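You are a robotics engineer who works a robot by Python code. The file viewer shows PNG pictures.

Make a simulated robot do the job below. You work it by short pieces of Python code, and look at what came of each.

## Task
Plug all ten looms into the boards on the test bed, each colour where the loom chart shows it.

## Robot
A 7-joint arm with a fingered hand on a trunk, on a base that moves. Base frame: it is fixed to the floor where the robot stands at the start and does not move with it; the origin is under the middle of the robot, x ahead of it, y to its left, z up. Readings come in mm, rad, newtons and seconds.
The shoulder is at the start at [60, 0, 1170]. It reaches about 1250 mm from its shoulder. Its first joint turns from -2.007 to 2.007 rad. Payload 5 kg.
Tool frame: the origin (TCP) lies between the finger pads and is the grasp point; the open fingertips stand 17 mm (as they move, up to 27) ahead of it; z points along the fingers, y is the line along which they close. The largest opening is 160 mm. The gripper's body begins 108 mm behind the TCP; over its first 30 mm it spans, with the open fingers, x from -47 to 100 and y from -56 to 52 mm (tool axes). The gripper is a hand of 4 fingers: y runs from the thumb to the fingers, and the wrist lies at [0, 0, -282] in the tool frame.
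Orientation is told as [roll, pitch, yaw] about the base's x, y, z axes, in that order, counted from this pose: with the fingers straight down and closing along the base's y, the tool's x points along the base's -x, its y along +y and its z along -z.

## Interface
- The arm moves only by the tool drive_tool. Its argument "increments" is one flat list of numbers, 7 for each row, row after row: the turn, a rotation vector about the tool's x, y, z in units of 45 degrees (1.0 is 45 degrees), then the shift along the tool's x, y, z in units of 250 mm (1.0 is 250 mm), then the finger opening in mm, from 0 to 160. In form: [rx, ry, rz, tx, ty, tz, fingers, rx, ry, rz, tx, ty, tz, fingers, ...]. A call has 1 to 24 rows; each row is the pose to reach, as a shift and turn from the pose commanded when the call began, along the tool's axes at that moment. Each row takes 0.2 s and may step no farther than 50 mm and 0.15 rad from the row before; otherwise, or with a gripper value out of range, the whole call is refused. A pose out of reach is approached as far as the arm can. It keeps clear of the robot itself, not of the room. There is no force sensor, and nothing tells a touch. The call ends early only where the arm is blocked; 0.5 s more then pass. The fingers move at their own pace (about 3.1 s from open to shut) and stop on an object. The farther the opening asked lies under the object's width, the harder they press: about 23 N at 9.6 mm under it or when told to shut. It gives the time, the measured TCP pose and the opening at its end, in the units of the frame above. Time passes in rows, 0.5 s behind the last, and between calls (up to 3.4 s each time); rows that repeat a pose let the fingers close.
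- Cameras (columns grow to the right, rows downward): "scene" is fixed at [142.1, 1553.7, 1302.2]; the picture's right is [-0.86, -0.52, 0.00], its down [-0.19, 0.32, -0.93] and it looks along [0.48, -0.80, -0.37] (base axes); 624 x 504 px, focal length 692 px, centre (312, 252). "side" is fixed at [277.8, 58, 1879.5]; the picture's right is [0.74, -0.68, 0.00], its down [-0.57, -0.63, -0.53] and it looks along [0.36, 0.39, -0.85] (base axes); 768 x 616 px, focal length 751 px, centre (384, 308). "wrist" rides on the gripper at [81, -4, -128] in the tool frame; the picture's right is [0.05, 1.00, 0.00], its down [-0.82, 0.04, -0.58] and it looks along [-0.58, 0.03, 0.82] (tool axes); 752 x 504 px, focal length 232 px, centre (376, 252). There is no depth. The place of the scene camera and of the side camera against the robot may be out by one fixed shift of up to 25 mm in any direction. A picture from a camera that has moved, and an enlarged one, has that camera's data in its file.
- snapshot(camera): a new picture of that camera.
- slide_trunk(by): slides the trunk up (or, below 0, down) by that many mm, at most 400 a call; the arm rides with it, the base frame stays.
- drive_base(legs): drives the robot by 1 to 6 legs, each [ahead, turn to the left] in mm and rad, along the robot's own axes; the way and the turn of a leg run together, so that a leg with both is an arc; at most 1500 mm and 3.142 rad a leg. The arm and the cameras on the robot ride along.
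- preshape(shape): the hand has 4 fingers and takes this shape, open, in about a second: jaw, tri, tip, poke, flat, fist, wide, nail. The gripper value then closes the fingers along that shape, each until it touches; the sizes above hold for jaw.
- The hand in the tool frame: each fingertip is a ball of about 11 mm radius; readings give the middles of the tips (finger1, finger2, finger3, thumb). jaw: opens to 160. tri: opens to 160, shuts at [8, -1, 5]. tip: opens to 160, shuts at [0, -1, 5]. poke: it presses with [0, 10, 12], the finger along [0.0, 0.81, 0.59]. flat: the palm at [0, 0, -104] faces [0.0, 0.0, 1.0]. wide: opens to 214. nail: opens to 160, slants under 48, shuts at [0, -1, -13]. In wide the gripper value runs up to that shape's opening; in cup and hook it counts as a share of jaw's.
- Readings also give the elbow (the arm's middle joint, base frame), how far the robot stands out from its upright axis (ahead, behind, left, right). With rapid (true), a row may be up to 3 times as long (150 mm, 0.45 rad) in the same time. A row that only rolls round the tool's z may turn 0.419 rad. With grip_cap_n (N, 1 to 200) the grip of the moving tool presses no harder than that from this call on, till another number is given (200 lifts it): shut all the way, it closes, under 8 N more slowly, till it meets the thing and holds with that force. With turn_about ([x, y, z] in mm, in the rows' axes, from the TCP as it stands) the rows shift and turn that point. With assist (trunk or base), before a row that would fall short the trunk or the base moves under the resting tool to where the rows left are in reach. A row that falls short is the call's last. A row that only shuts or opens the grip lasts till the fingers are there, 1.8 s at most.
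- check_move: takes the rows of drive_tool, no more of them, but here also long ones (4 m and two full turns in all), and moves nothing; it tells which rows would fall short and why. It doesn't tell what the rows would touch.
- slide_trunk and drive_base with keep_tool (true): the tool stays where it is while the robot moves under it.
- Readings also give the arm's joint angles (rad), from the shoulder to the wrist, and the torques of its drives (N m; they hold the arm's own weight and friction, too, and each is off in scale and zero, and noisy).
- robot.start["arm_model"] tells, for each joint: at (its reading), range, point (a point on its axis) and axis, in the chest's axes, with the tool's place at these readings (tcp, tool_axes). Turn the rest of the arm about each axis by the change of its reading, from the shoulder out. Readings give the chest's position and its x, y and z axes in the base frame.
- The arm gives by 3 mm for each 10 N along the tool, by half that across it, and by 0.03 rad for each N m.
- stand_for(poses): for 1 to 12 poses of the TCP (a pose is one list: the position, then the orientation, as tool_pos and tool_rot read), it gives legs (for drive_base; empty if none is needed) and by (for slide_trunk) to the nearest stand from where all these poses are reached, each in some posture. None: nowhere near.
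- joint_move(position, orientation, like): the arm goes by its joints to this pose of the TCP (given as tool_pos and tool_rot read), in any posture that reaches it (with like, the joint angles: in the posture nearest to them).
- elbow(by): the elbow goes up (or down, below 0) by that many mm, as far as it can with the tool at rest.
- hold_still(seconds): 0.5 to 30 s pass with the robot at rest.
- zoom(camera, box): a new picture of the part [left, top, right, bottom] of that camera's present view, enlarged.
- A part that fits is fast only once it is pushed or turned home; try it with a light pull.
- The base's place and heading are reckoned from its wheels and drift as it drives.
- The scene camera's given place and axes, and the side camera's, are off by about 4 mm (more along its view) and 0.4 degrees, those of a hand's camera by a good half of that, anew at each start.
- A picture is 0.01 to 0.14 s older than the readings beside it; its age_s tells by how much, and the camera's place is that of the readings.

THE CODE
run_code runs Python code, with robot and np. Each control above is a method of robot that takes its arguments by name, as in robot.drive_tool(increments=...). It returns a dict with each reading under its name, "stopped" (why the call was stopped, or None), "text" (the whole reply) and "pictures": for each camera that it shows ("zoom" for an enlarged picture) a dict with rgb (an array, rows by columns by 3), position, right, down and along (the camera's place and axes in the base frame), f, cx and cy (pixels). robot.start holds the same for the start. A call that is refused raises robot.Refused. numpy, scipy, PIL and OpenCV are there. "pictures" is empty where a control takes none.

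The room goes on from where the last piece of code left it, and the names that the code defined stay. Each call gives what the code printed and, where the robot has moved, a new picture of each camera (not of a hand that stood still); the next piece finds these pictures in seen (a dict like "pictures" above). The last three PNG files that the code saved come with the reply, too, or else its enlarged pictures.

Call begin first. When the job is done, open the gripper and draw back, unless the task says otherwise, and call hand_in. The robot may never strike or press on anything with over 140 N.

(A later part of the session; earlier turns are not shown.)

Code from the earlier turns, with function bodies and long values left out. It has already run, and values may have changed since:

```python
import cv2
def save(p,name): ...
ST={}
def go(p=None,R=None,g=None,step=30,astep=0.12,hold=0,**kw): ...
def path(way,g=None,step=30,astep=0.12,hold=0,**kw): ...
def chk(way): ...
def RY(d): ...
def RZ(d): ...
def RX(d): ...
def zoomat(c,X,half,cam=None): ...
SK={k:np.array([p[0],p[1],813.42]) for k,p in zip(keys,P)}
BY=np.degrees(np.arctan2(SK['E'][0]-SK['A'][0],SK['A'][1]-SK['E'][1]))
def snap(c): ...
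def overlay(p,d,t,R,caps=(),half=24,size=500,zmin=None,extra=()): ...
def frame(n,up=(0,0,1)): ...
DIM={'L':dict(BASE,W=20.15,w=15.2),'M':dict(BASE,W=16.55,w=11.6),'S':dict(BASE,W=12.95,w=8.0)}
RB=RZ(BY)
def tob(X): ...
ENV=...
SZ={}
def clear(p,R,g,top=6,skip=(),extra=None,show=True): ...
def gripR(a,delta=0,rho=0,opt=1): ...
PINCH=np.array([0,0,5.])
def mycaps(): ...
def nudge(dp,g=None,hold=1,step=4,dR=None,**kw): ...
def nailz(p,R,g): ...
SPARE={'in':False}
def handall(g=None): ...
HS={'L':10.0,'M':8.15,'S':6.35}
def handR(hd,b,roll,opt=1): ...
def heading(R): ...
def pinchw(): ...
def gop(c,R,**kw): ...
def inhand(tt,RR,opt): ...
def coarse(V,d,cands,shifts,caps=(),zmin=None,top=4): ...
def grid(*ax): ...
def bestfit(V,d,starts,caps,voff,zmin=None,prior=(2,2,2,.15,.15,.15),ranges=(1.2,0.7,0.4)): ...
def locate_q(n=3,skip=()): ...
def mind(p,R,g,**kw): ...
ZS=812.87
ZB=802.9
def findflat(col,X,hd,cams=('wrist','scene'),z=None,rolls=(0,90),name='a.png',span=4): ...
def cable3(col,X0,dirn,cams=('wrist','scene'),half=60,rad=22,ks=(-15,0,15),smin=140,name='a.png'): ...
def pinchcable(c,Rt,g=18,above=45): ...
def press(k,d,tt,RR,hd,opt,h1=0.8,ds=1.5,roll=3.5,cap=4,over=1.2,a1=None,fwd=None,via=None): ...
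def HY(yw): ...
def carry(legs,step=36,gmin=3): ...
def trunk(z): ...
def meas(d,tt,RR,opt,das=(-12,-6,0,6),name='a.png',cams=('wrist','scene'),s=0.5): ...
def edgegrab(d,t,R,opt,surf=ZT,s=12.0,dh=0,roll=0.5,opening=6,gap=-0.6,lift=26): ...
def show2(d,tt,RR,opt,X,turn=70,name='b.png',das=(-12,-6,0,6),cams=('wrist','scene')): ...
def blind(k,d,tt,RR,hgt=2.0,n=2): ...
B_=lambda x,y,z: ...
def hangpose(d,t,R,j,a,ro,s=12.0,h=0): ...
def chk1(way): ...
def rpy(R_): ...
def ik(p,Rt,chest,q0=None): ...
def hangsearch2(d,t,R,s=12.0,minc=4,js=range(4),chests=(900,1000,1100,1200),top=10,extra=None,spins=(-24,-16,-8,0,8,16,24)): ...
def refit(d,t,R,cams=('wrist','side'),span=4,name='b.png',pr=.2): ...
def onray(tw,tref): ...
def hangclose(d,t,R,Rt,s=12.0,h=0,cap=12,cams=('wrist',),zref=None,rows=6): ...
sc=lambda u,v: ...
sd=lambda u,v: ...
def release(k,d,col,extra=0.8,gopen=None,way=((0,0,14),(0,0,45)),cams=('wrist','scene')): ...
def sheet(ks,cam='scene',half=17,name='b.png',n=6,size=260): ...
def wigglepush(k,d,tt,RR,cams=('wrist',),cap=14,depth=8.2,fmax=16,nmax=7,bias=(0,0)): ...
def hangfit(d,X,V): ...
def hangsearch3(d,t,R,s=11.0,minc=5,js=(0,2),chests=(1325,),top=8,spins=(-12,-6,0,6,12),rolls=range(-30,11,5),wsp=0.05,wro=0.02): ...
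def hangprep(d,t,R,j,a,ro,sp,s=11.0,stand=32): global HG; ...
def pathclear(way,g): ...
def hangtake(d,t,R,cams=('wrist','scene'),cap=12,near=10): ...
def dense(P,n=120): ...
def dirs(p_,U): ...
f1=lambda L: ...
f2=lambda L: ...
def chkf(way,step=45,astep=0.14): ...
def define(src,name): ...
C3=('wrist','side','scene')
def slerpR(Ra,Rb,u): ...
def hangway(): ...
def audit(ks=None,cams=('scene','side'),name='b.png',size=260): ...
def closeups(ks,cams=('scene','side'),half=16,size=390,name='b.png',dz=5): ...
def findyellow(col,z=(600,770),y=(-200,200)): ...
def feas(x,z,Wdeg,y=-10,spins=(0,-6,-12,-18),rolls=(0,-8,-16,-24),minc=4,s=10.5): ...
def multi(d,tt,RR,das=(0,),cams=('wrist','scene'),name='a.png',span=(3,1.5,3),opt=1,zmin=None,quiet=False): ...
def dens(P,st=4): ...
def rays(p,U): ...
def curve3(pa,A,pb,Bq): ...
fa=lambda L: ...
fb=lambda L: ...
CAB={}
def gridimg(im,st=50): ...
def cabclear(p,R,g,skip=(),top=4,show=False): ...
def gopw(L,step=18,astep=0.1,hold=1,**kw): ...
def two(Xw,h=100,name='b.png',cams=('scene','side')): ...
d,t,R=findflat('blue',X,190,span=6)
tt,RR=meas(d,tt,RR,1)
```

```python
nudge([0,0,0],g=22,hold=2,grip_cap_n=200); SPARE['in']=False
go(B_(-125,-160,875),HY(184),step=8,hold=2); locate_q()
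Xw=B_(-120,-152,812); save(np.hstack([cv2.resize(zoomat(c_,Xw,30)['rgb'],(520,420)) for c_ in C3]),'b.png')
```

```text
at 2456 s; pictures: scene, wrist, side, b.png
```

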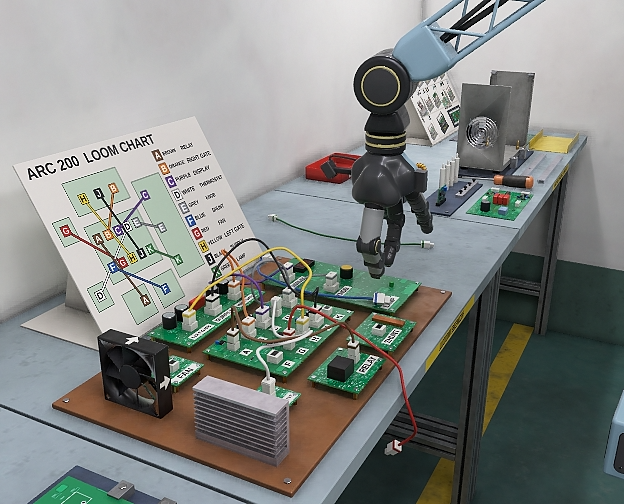

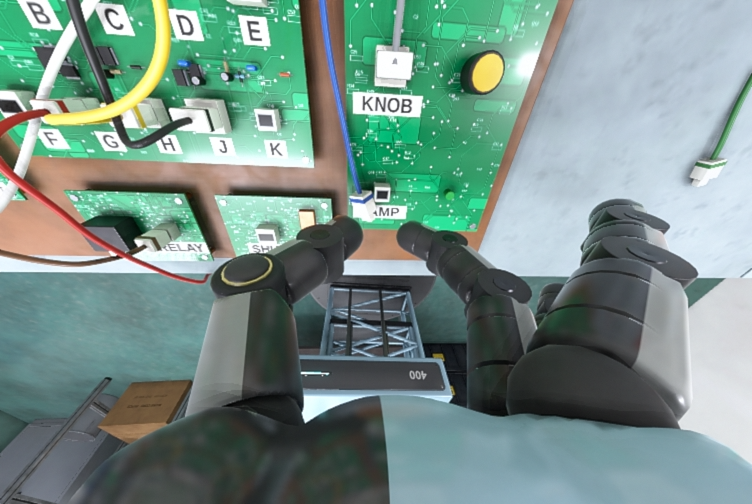

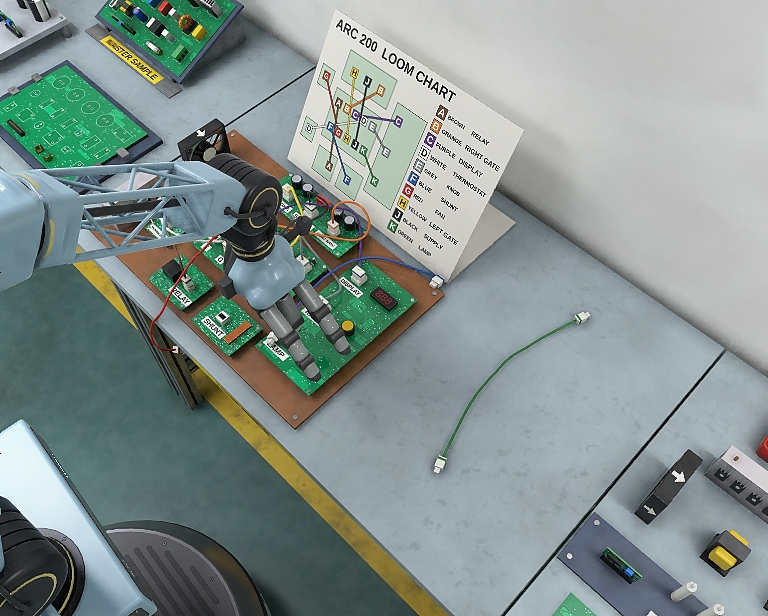

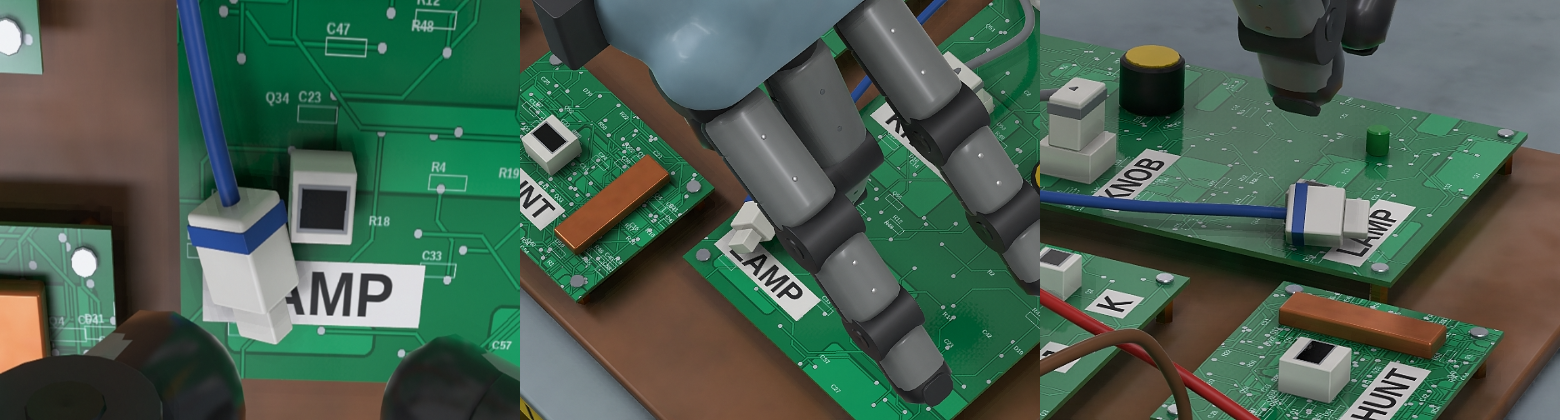

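```python
print(PINCH)
d=DIM['M']; V=[zoomat(c_,Xw,30) for c_ in ('wrist','scene')]
cands=[]
for hd_ in range(184,215,6):
    for ro in (-120,-105,-90,-75,-60):
        R=frame(RZ(hd_)[:,0])@RX(ro); cands.append((B_(-136,-153,811.5),R))
caps=handall(); st=coarse(V,d,cands,grid((4,.8),(4,.8),(1.6,.8)),caps,top=4)
t,R,q,OF=bestfit(V,d,st,caps,[0.3,0.15],prior=(3,3,3,.25,.25,.25),ranges=(2,1.2,0.7,0.4))
save(np.hstack([overlay(p,d,t+of,R,size=400,half=24,caps=caps) for p,of in zip(V,OF)]),'a.png')
print(tob(t),(RB.T@R).round(2),q)
for x_ in (-100,-60,-20): cc=cable3('blue',B_(x_,-135,810),RB[:,0],cams=('wrist','scene'),name='b.png')
```

```text
[0. 0. 5.]
[-135.77 -151.6   812.3 ] [[-0.95 -0.23  0.21]
 [-0.31  0.69 -0.65]
 [ 0.   -0.68 -0.73]] [0.97, 0.9]
[[-115.  -145.   812.5    1.5]
 [-100.  -140.5  811.5    1.5]
 [ -85.  -137.   810.5    1.5]]
[[ -75.  -135.   809.5    1.7]
 [ -60.  -131.5  809.     1.6]
 [ -45.  -128.5  809.     1.7]]
[[ -35.  -126.5  808.5    1.6]
 [ -20.  -124.5  810.5   -0.9]
 [  -5.  -123.5  809.     1.3]]
at 2456 s; pictures: a.png, b.png
```

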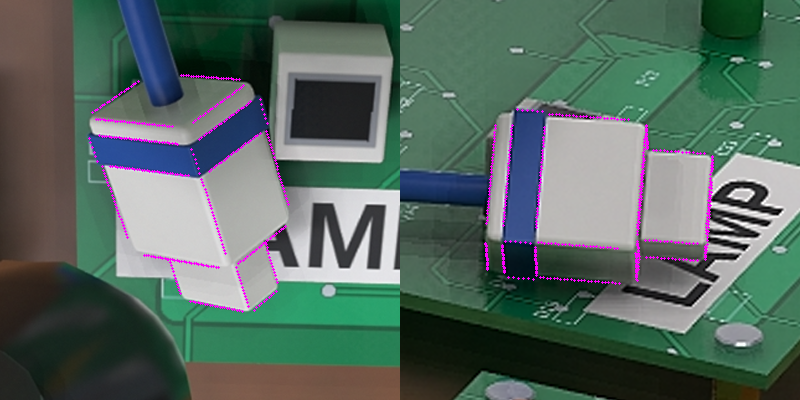

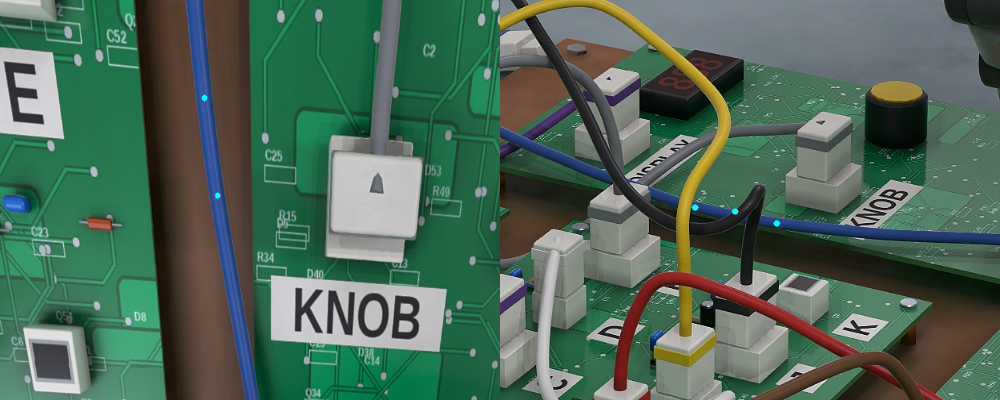

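```python
CAB['red']=np.c_[dens([B_(-68,40,831),B_(-70,42,870),B_(-100,48,875),B_(-160,30,850),B_(-240,15,795),B_(-270,15,730)],3),np.zeros(len(dens([B_(-68,40,831),B_(-70,42,870),B_(-100,48,875),B_(-160,30,850),B_(-240,15,795),B_(-270,15,730)],3)))]
res=[]
for cb in ((-101,-140.8,811.6),(-94,-139,811)):
  for up in (1,2):
    for yw in (190,198,206):
        for ro in (10,15,20,25):
            Rt=handR(yw,0,ro,1); p=B_(*cb)+[0,0,up]-Rt@PINCH; SPARE['in']=False; m1=mind(p,Rt,12); c1=cabclear(p,Rt,12)[0]; SPARE['in']=True; m2=mind(p,Rt,2)
            res.append((min(m1[0],m2[0]),cb[0],up,yw,ro,m1,m2,c1[:3]))
SPARE['in']=False; res.sort(key=lambda r:-r[0])
for r in res[:10]: print(r)
print(ENV['dispb'])
```

```text
(0.6, -94, 2, 198, 20, (0.6, 'mainb', 'ttip'), (0.6, 'dispb', 'fnail'), (32.5, 'yellow', 'palm25'))
(0.5, -94, 2, 206, 20, (1.3, 'mainb', 'ttip'), (0.5, 'dispb', 'ttip'), (39.4, 'yellow', 'palm25'))
(0.2, -94, 2, 190, 20, (0.2, 'mainb', 'ttip'), (0.6, 'dispb', 'fnail'), (24.6, 'black', 'tprox'))
(0.1, -101, 2, 190, 15, (1.4, 'dispb', 'fnail'), (0.1, 'dispb', 'fnail'), (33.3, 'black', 'tprox'))
(0.1, -101, 2, 190, 20, (2.1, 'mainb', 'ttip'), (0.1, 'dispb', 'ttip'), (30.9, 'black', 'tprox'))
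(0.1, -101, 2, 198, 15, (1.4, 'dispb', 'fnail'), (0.1, 'dispb', 'fnail'), (41.2, 'black', 'tprox'))
(0.1, -101, 2, 206, 15, (1.4, 'dispb', 'fnail'), (0.1, 'dispb', 'fnail'), (46.1, 'yellow', 'cam'))
(-0.1, -101, 2, 198, 20, (2.9, 'dispb', 'fnail'), (-0.1, 'dispb', 'ttip'), (37.5, 'yellow', 'palm25'))
(-0.3, -94, 2, 206, 25, (-0.2, 'mainb', 'ttip'), (-0.3, 'dispb', 'ttip'), (35.9, 'yellow', 'palm25'))
(-0.4, -94, 1, 198, 20, (-0.1, 'mainb', 'ttip'), (-0.4, 'dispb', 'fnail'), (31.7, 'yellow', 'palm25'))
(-160, 90, -261, -138, 798, 802.9)
at 2456 s; pictures: none, as the robot has not moved
```

```python
Rt=handR(196,0,17,1); c=B_(-99,-140.2,811.5)+[0,0,2.8]
pinchcable(c,Rt,g=12,above=40); print(ST['r']['grip_width'])
nudge(RB@[-3,2,14.],step=5,hold=1); print(ST['r']['grip_width'])
Xw=B_(-120,-146,825); save(np.hstack([cv2.resize(zoomat(c_,Xw,35)['rgb'],(520,420)) for c_ in C3]),'b.png')
```

```text
[(2.7, 'dispb', 'fnail'), (3.1, 'mainb', 'ttip'), (4.5, 'dispb', 'ttip')]
0.0
0.0
at 2462 s; pictures: scene, wrist, side, b.png
```

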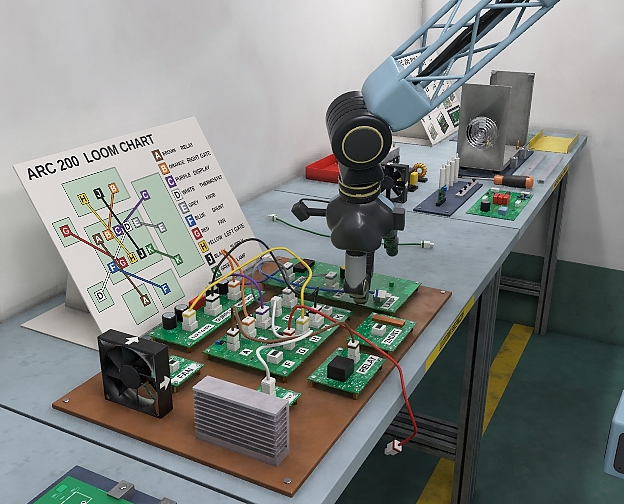

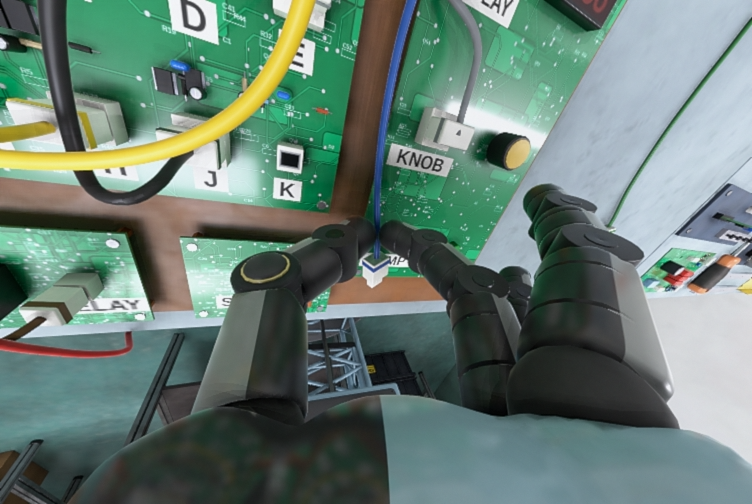

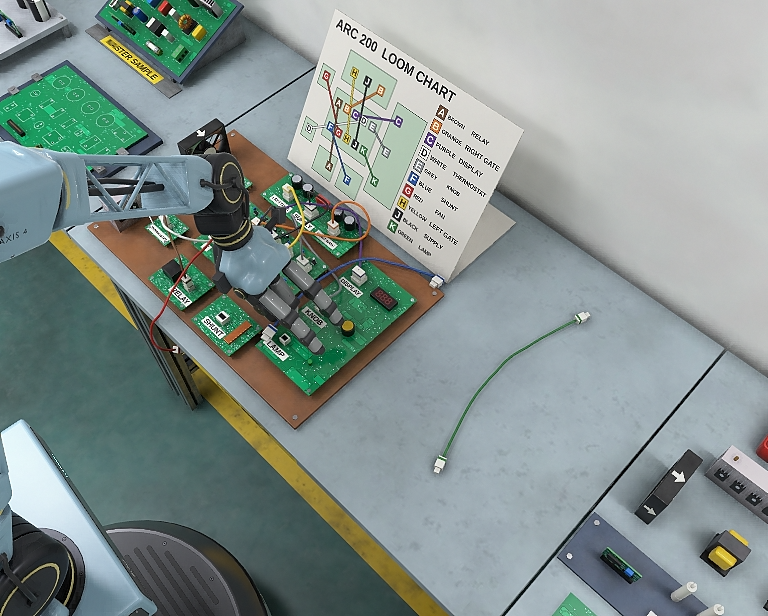

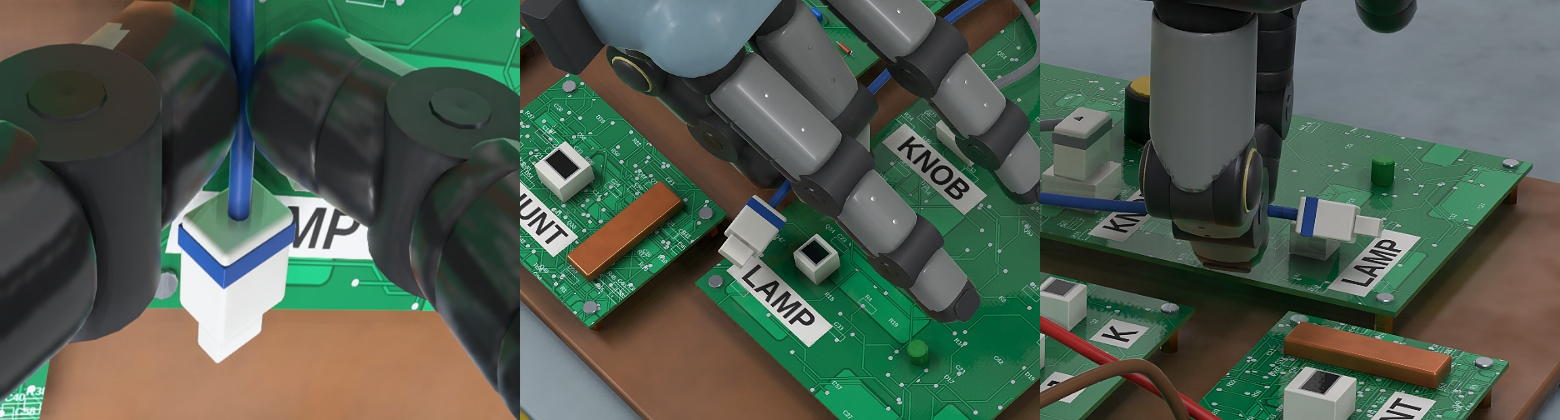

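```python
locate_q(); V=[zoomat(c_,Xw+RB@[-10,0,0],30) for c_ in C3]; cands=[]
for hd_ in (190,196,202):
  for sl in (0,8):
    for ro in range(-90,90,15):
        cands.append((B_(-139,-149,824),frame(RZ(hd_)[:,0])@RY(sl)@RX(ro)))
caps=mycaps(); st=coarse(V,d,cands,grid((4,1),(4,1),(4,1)),caps,top=4)
t,R,q,OF=bestfit(V,d,st,caps,[0.3,0.15,0.15],prior=(3,3,3,.25,.25,.25),ranges=(2,1.2,0.7,0.4))
if R[2,2]<0: R=R@RX(180)
save(np.hstack([overlay(p,d,t+of,R,size=400,half=24,caps=caps) for p,of in zip(V,OF)]),'a.png')
print(tob(t),'heading %.0f slant %.0f roll %.0f'%(heading(R),np.degrees(np.arcsin(-R[2,0])),np.degrees(np.arctan2(R[2,1],R[2,2]))),q)
tt,RR=ST['R'].T@(t-ST['p']),ST['R'].T@R; print(tt)
```

```text
[-139.81 -146.54  824.03] heading -164 slant 2 roll -30 [0.87, 0.85, 0.63]
[-39.21  -1.23   7.97]
at 2462 s; pictures: a.png
```

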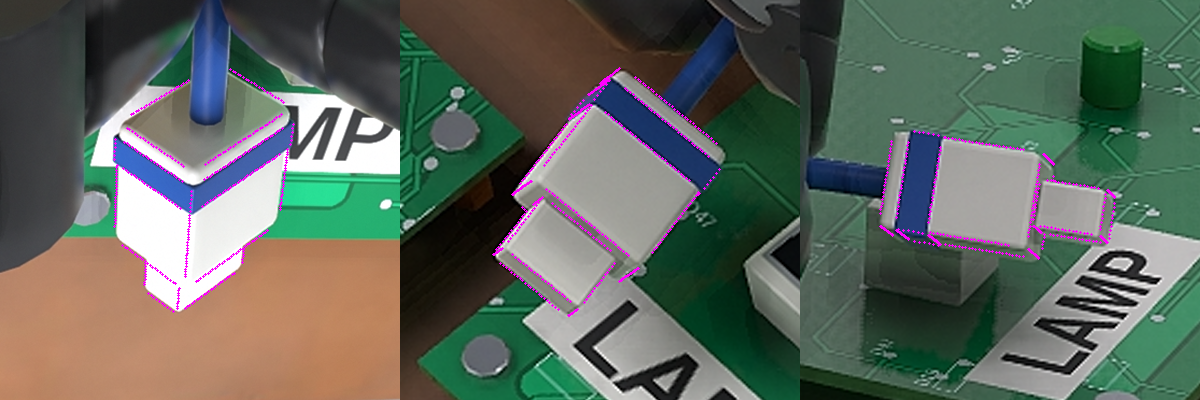

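```python
Rn=handR(194,8,22,1); SPARE['in']=True
for z in np.arange(812,822,0.5):
    p=B_(-152,-151.5,z)-Rn@tt; SPARE['in']=True; m=mind(p,Rn,1); SPARE['in']=False; m2=mind(p,Rn,10)
    if min(m[0],m2[0])>0.8: break
print(z,m,m2); SPARE['in']=True
go(p+[0,0,8],Rn,step=5,hold=0); go(p,Rn,step=4,hold=1)
nudge([0,0,0],g=10,hold=3,grip_cap_n=200); SPARE['in']=False
nudge([0,0,15],step=5,hold=0); go(B_(-142,-150,868),HY(190),g=26,step=12,hold=2); locate_q()
d,t,R=findflat('blue',B_(-146,-151,809),194,z=ZB,span=5)
```

```text
814.0 (1.8, 'sLAMP', 'fnail') (1.3, 'sLAMP', 'fnail')
[541.73 650.76 806.84] bed [-151.17 -144.79  806.84] heading -168 slant 0 roll 1 W 16.55 [0.57, 0.91]
at 2468 s; pictures: scene, wrist, side, a.png
```

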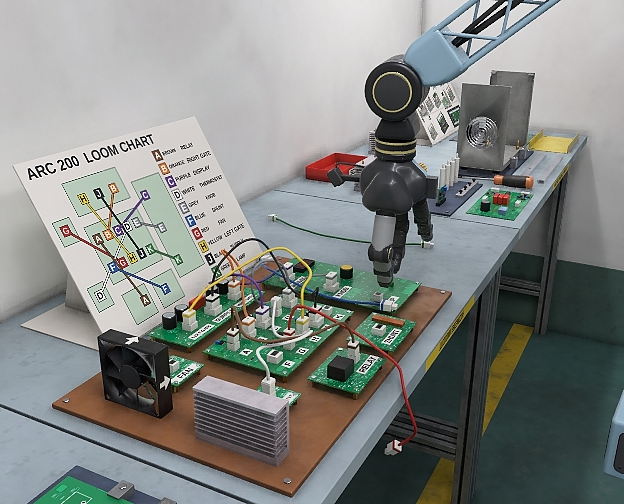

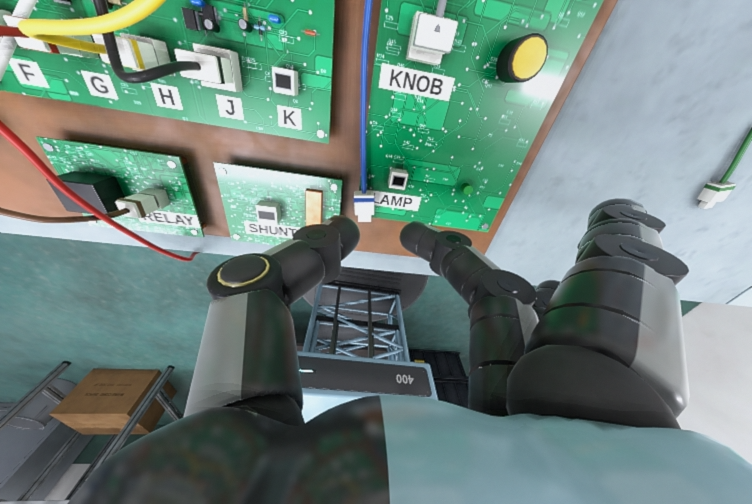

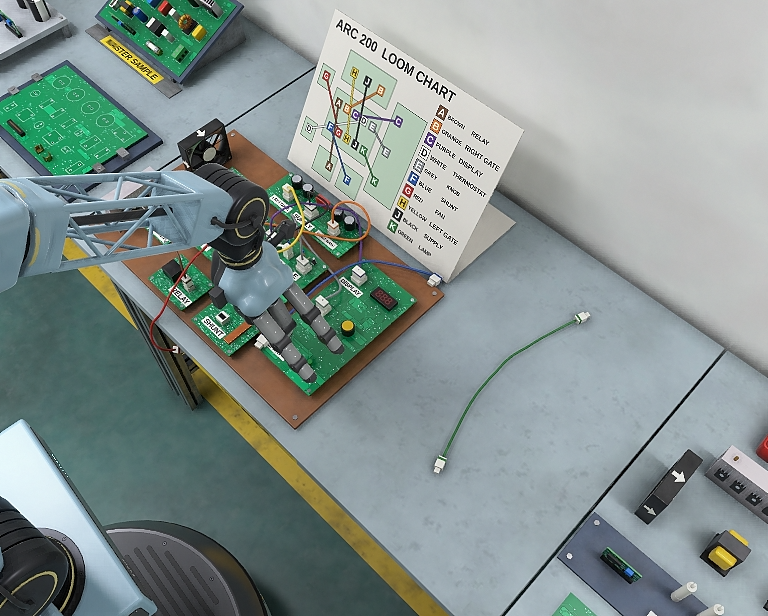

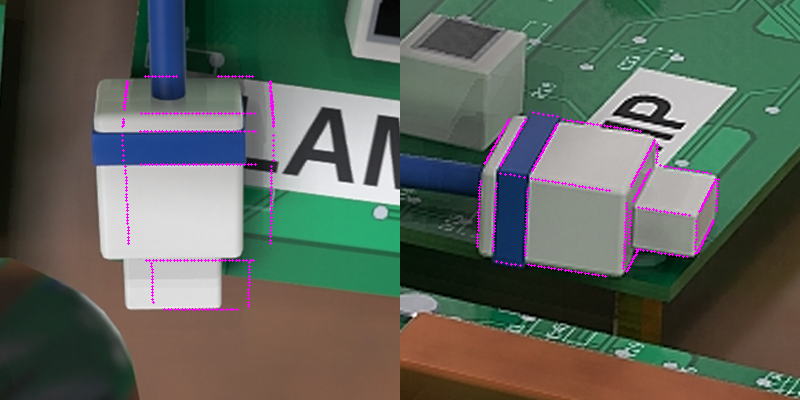

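```python
d,t,R=findflat('blue',B_(-146,-141,809),192,z=ZB,span=2.4,rolls=(0,))
for s_ in (12,10.5):
  for dh in (0,-6):
    for ro in (0.5,4,8):
        Rt=handR(heading(R)+dh,0,ro,1); c=t-R[:,0]*s_; c[2]=0; c[2]=ZB-0.6-nailz(c-Rt@PINCH,Rt,d['W'])[2:].min(); SPARE['in']=False
        print(s_,dh,ro,'h %.1f'%(c[2]-t[2]),end=' '); clear(c-Rt@PINCH,Rt,d['W']+6,top=4)
```

```text
[540.63 653.43 808.14] bed [-152.1  -142.06  808.14] heading -167 slant 0 roll 1 W 16.55 [0.99, 0.95]
12 0 0.5 h 7.4 [(-0.8, 'shb', 'tnail'), (-0.5, 'dispb', 'fnail'), (1.6, 'dispb', 'ftip'), (1.8, 'shb', 'ttip')]
12 0 4 h 6.4 [(-3.4, 'shb', 'tnail'), (-0.7, 'shb', 'ttip'), (-0.3, 'dispb', 'fnail'), (1.9, 'dispb', 'ftip')]
12 0 8 h 5.2 [(-3.5, 'shb', 'ttip'), (-0.6, 'shb', 'tnail'), (-0.1, 'dispb', 'fnail'), (0.7, 'shunt', 'ttip')]
12 -6 0.5 h 7.4 [(-0.8, 'shb', 'tnail'), (-0.5, 'dispb', 'fnail'), (1.6, 'dispb', 'ftip'), (1.8, 'shb', 'ttip')]
12 -6 4 h 6.4 [(-3.4, 'shb', 'tnail'), (-0.7, 'shb', 'ttip'), (-0.3, 'dispb', 'fnail'), (1.9, 'dispb', 'ftip')]
12 -6 8 h 5.2 [(-3.5, 'shb', 'ttip'), (-0.6, 'shb', 'tnail'), (-0.1, 'dispb', 'fnail'), (0.4, 'shunt', 'ttip')]
10.5 0 0.5 h 7.4 [(-0.8, 'shb', 'tnail'), (-0.5, 'dispb', 'fnail'), (1.6, 'dispb', 'ftip'), (1.8, 'shb', 'ttip')]
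10.5 0 4 h 6.4 [(-3.4, 'shb', 'tnail'), (-0.7, 'shb', 'ttip'), (-0.3, 'dispb', 'fnail'), (1.9, 'dispb', 'ftip')]
10.5 0 8 h 5.2 [(-3.5, 'shb', 'ttip'), (-0.6, 'shb', 'tnail'), (-0.1, 'dispb', 'fnail'), (0.9, 'shunt', 'ttip')]
10.5 -6 0.5 h 7.4 [(-0.8, 'shb', 'tnail'), (-0.5, 'dispb', 'fnail'), (1.6, 'dispb', 'ftip'), (1.8, 'shb', 'ttip')]
10.5 -6 4 h 6.4 [(-3.4, 'shb', 'tnail'), (-0.7, 'shb', 'ttip'), (-0.3, 'dispb', 'fnail'), (1.9, 'dispb', 'ftip')]
10.5 -6 8 h 5.2 [(-3.5, 'shb', 'ttip'), (-0.6, 'shb', 'tnail'), (-0.1, 'dispb', 'fnail'), (0.6, 'shunt', 'ttip')]
at 2468 s; pictures: a.png
```

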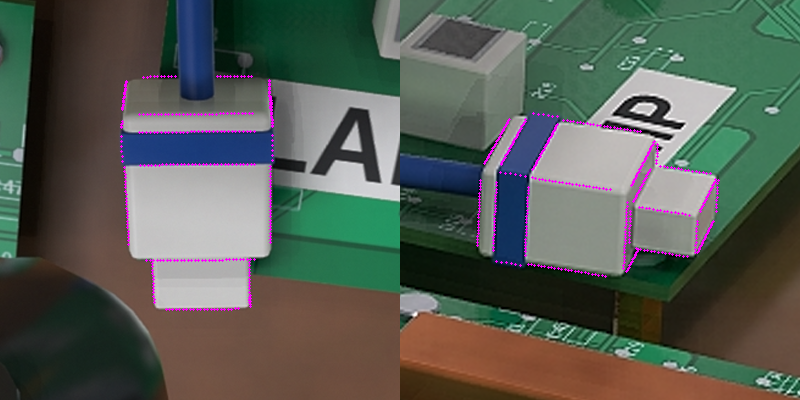

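```python
t[2]=ZB+d['T']/2-0.2
tt,RR=edgegrab(d,t,R,1,surf=ZB,s=11.5,dh=-2,opening=4.5,gap=-0.6)
```

```text
[(-0.4, 'shb', 'tnail'), (-0.1, 'dispb', 'fnail'), (2.0, 'dispb', 'ftip')]
camera offset [ 0.05 -0.02 -0.03] [0.98] True
closed 14.0
bed [-151.15 -142.06  833.97] n [-0.99 -0.14 -0.  ] [0.99, 0.73] a=0.1 pinch [-11.79   0.23   7.44] y [ 0.03  1.   -0.02] g 14.0
at 2476 s; pictures: scene, wrist, side, b.png
```

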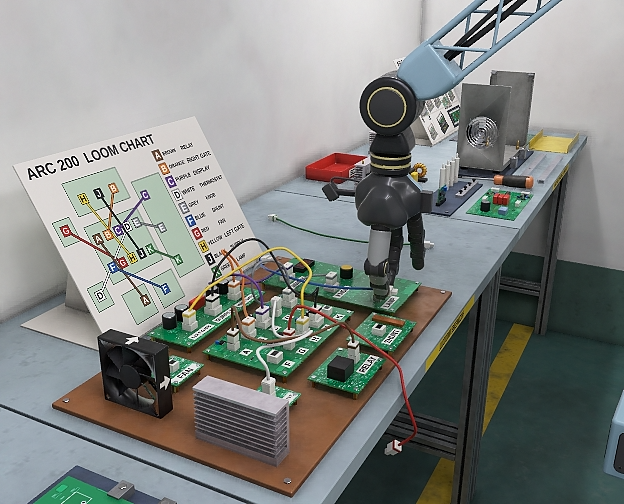

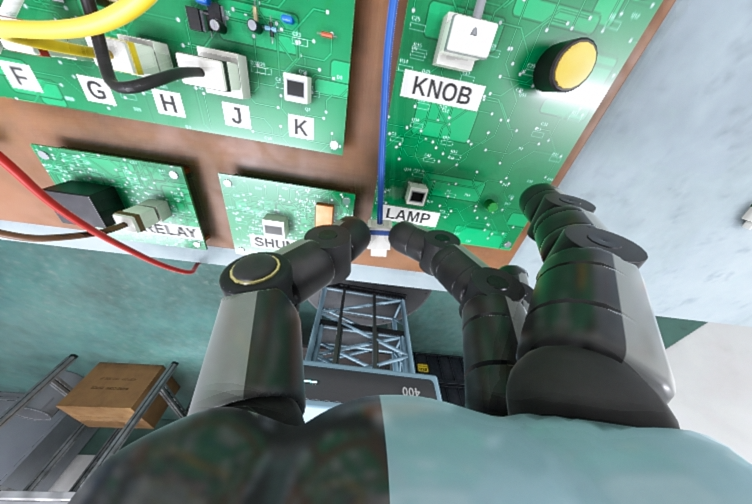

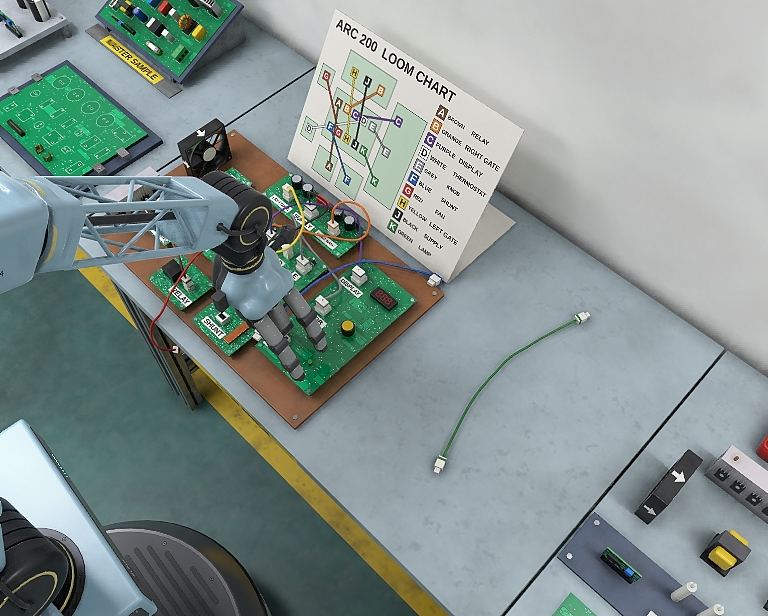

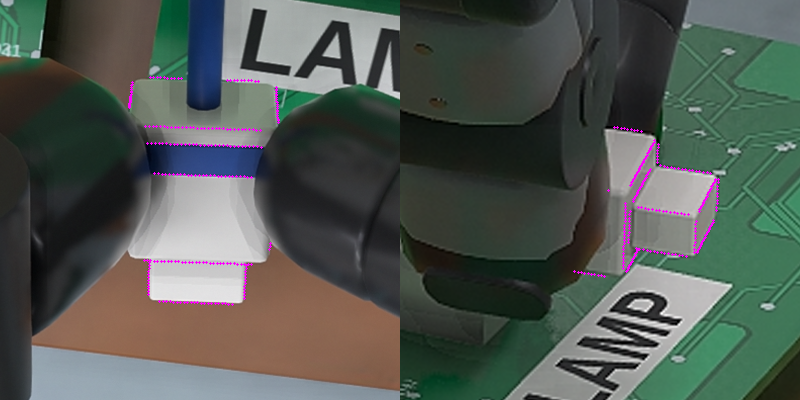

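```python
def press2(k,d,tt,RR,hd,opt,h1=0.6,ds=0.3,roll=4.5,cap=4,over=1.2,a1=20,side=0.5):
    a0,pin=inhand(tt,RR,opt); n=RZ(hd)[:,0]; Ra=handR(hd,-a0,roll,opt); Rb=handR(hd,-a1,3.5,opt)
    fwd=max(-0.5,min(2.5,d['L']+pin[0]-HS[SZ[k]]))
    c=SK[k]+n*fwd+RZ(hd)[:,1]*(side+pin[1]); c[2]=ZS+d['T']/2; SPARE['in']=True
    while mind(c-n*ds+[0,0,h1]-Rb@PINCH,Rb,d['W']-2,skip=('s'+k,))[0]<0.2 and h1<pin[2]: h1+=0.4
    print('h1 %.1f'%h1)
    gop(c+[0,0,pin[2]+16],Ra,step=10,hold=0); gop(c+[0,0,pin[2]+3.5],Ra,step=6,hold=1); assert ST['r']['grip_width']>d['W']-5
    locate_q(2,skip=(k,)); w=snap('wrist'); ow=w['tp']-ST['p']; print('ow',ow)
    gop(c+[0,0,pin[2]]-ow,Ra,step=2,hold=1,g=0,grip_cap_n=cap); g0=ST['r']['grip_width']; ims=[zoomat('scene',c,22)['rgb']]
    gop(c+[0,0,pin[2]-3]-ow,Ra,step=1.0,hold=1); g1=ST['r']['grip_width']; print('g',g0,g1); ims.append(zoomat('scene',c,22)['rgb']); save(np.hstack(ims),'b.png')
    assert g1>d['W']-4
    gop(c-n*ds+[0,0,h1-over]-ow,Rb,step=1.1,astep=0.04,hold=2); print('g',ST['r']['grip_width'],'h',(pinchw()+ow-c)[2].round(1))
    nudge([0,0,2],hold=1,grip_cap_n=14); nudge([0,0,14],step=5,hold=1)
    RR=Rb.T@frame(n); return PINCH+RR@[-pin[0]+ds*0.5,0,-h1],RR
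tt,RR=press2('LAMP',d,tt,RR,180+BY,1)
tt,RR=meas(d,tt,RR,1)
```

```text
h1 0.6
ow [-0.76  1.04  0.81]
g 14.0 14.0
g 13.6 h 1.4
bed [-130.89 -167.6   833.09] n [-0.99 -0.01  0.1 ] [0.89, 0.95] a=13.8 pinch [-12.88   0.03  -0.38] y [0.01 1.   0.05] g 14.0
at 2485 s; pictures: scene, wrist, side, b.png, a.png
```

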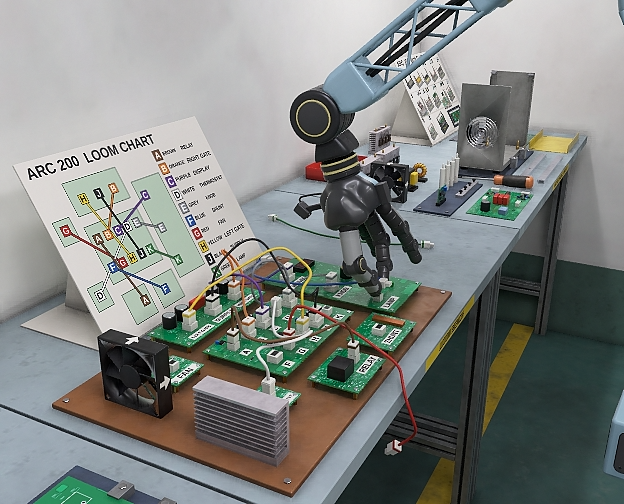

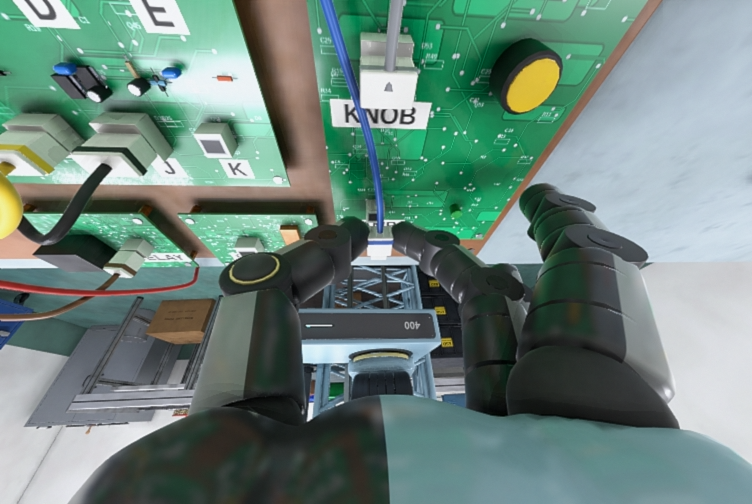

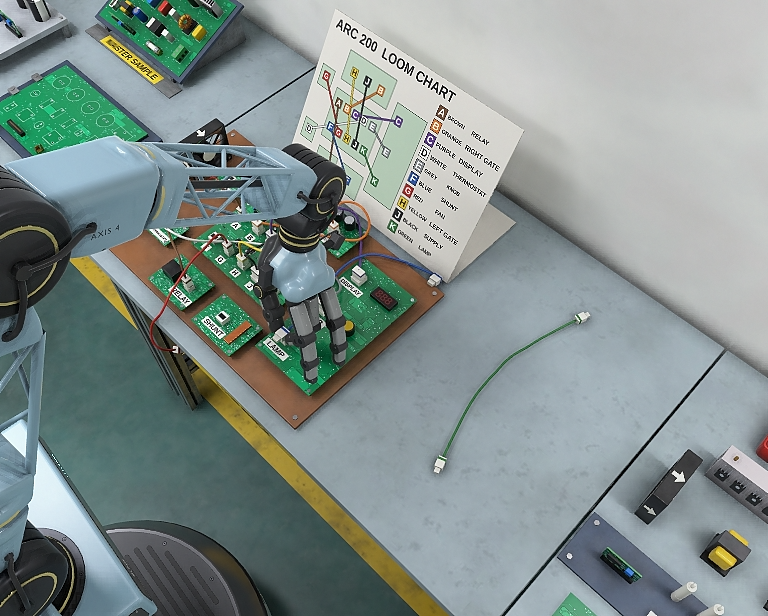

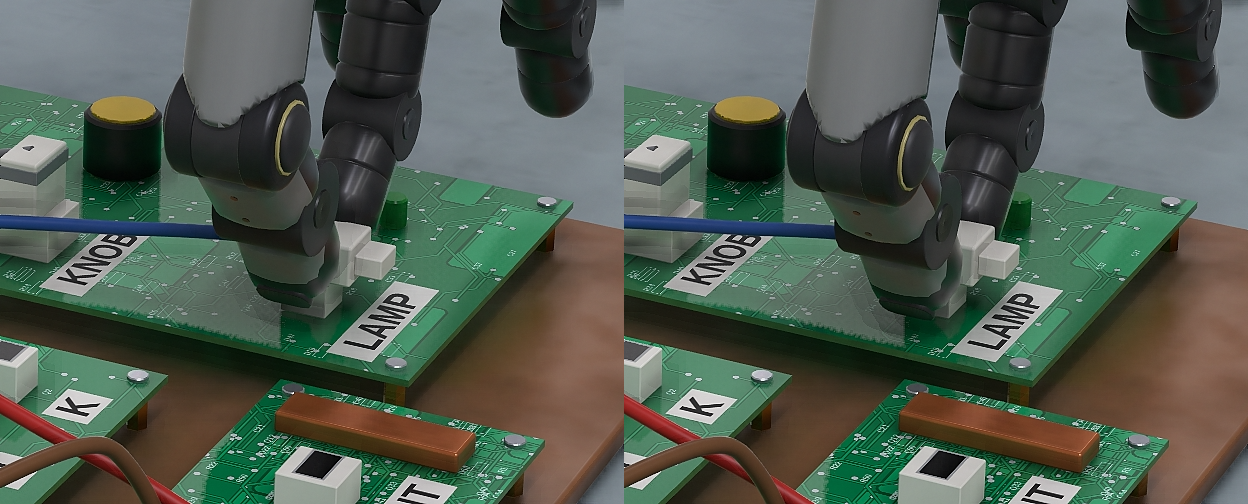

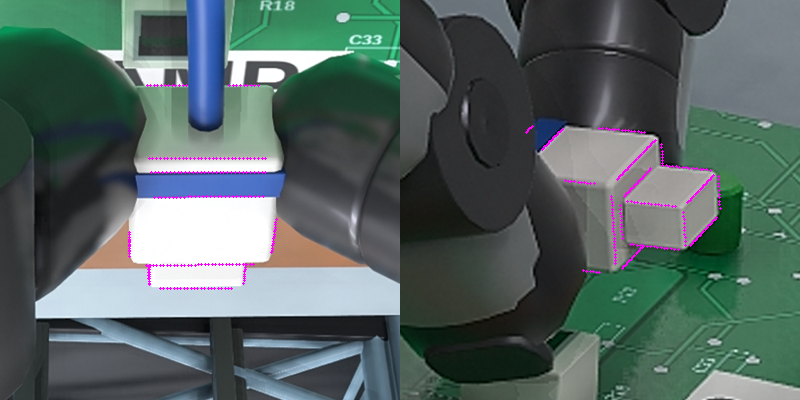

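```python
trunk(786)
tt,RR=wall3('LAMP',d,tt,RR,180+BY,1,stages=6,hmax=3.5,amax=83)
```

```text
trunk None 787.3 [-0.15  0.26  0.02  1.75 -0.03  1.48  1.68]
(2.3, 'dispb', 'sp-30') 2.8 43
fix True [0.61 1.19 0.03]
stage 0 aim 19 a 18 s 12.0 h -0.2 [0.85, 0] y [-0.    1.    0.05] g 12.5 tips 35.5
stage 1 aim 36 a 37 s 12.5 h 0.4 [0.76, 0.9] y [0.02 1.   0.02] g 12.4 tips 33.0
stage 2 aim 56 a 55 s 11.6 h 0.8 [0.56, 0.63] y [0.11 0.99 0.  ] g 12.3 tips 31.8
stage 3 aim 70 a 62 s 11.1 h 0.5 [0.88, 0.44] y [0.24 0.97 0.02] g 12.2 tips 31.8
stage 4 aim 81 a 85 s 10.6 h 2.5 [0.59, 1.0] y [0.27 0.95 0.14] g 11.1 tips 29.8
at 2500 s; pictures: scene, wrist, side, a.png
```

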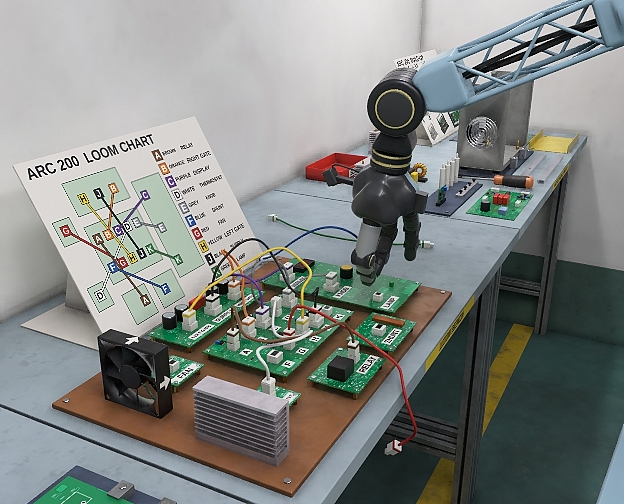

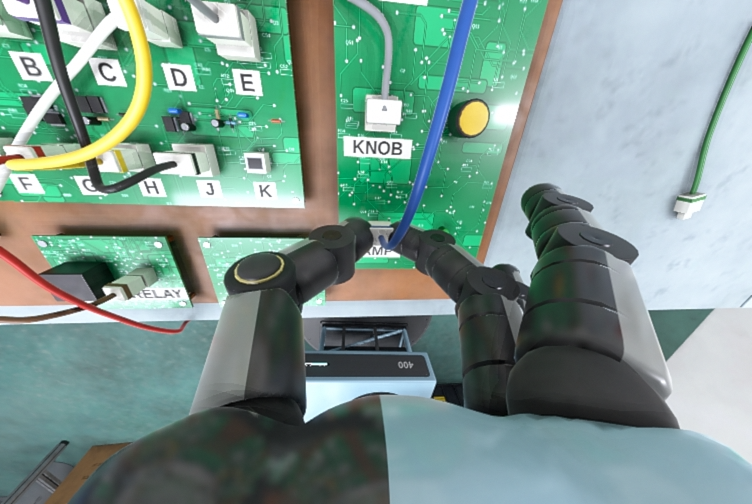

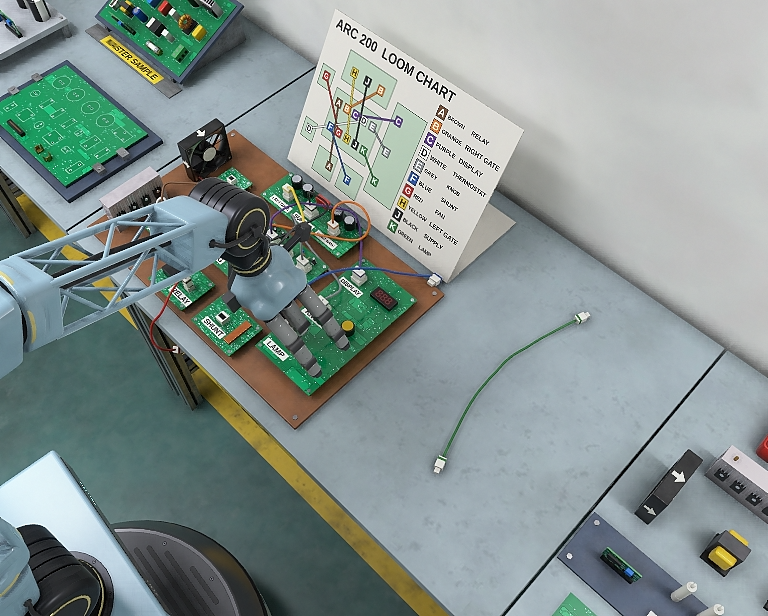

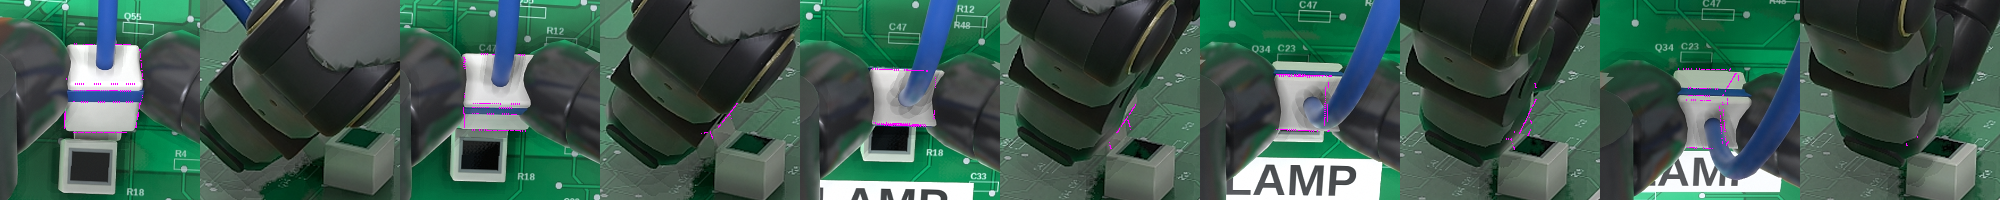

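```python
t1=tt.copy(); a_,pin=inhand(tt,RR,1); G=gripR(84,0,0,1)@RX(-3); RR=G.T; tt=PINCH+RR@[11.5,0,-2.0]
nudge([0,0,12],g=3.2,hold=1)
tt,RR,Rk=show2(d,tt,RR,1,B_(-125,-175,875),turn=66)
```

```text
[(-1.7, [0.91, 0.31]), (-0.0, [0.84, 0.83]), (0.0, [0.84, 0.85]), (0.1, [0.84, 0.84]), (3.8, [0.81, 0.3])]
a 77 s 11.2 h 2.0 y [-0.1   1.    0.01] [0.84, 0.85]
side -0.4 g 9.1
at 2504 s; pictures: scene, wrist, side, b.png
```

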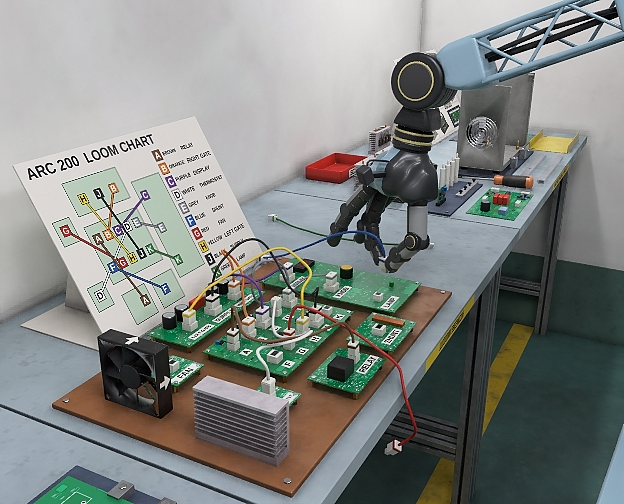

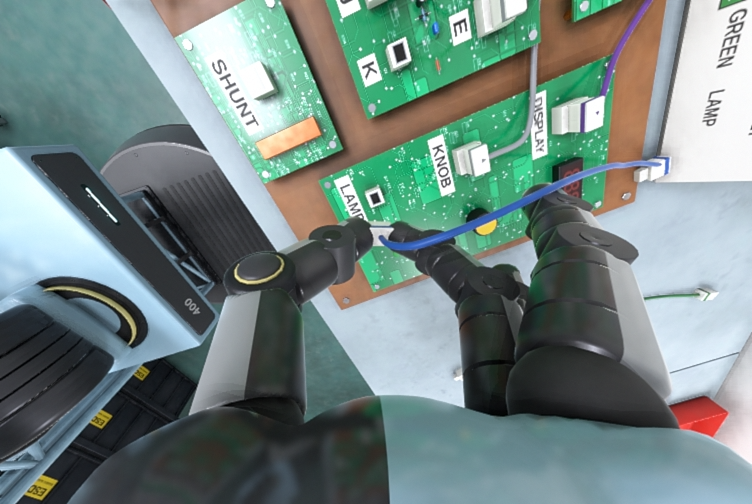

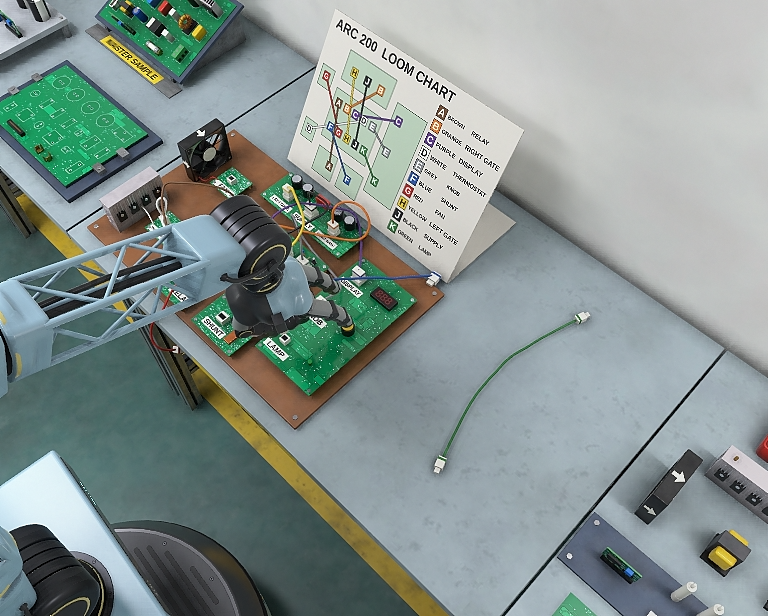

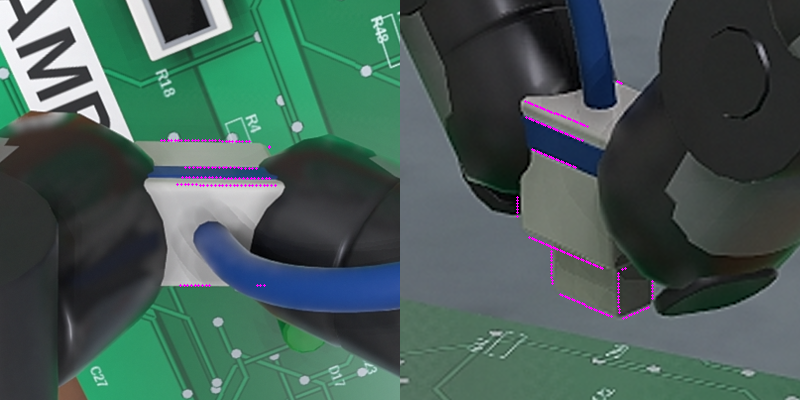

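```python
go(B_(-115,-180,900),Rk,step=18,astep=0.14); trunk(880)
way=[(B_(-70,-215,975),Rk),(B_(-10,-280,1060),Rk),(B_(0,-320,1130),Rk),(B_(-50,-330,1130),Rk)]; s=chk(way); assert s.startswith('every'),s
path(way,step=28,hold=3); print(ST['r']['grip_width'],ST['q'])
```

```text
trunk None 875.2 [-0.14  0.02  0.04  2.09 -0.12  0.9   1.72]
9.1 [ 0.03  0.07 -0.09  1.51 -0.04  1.4   1.37]
at 2516 s; pictures: scene, wrist, side
```

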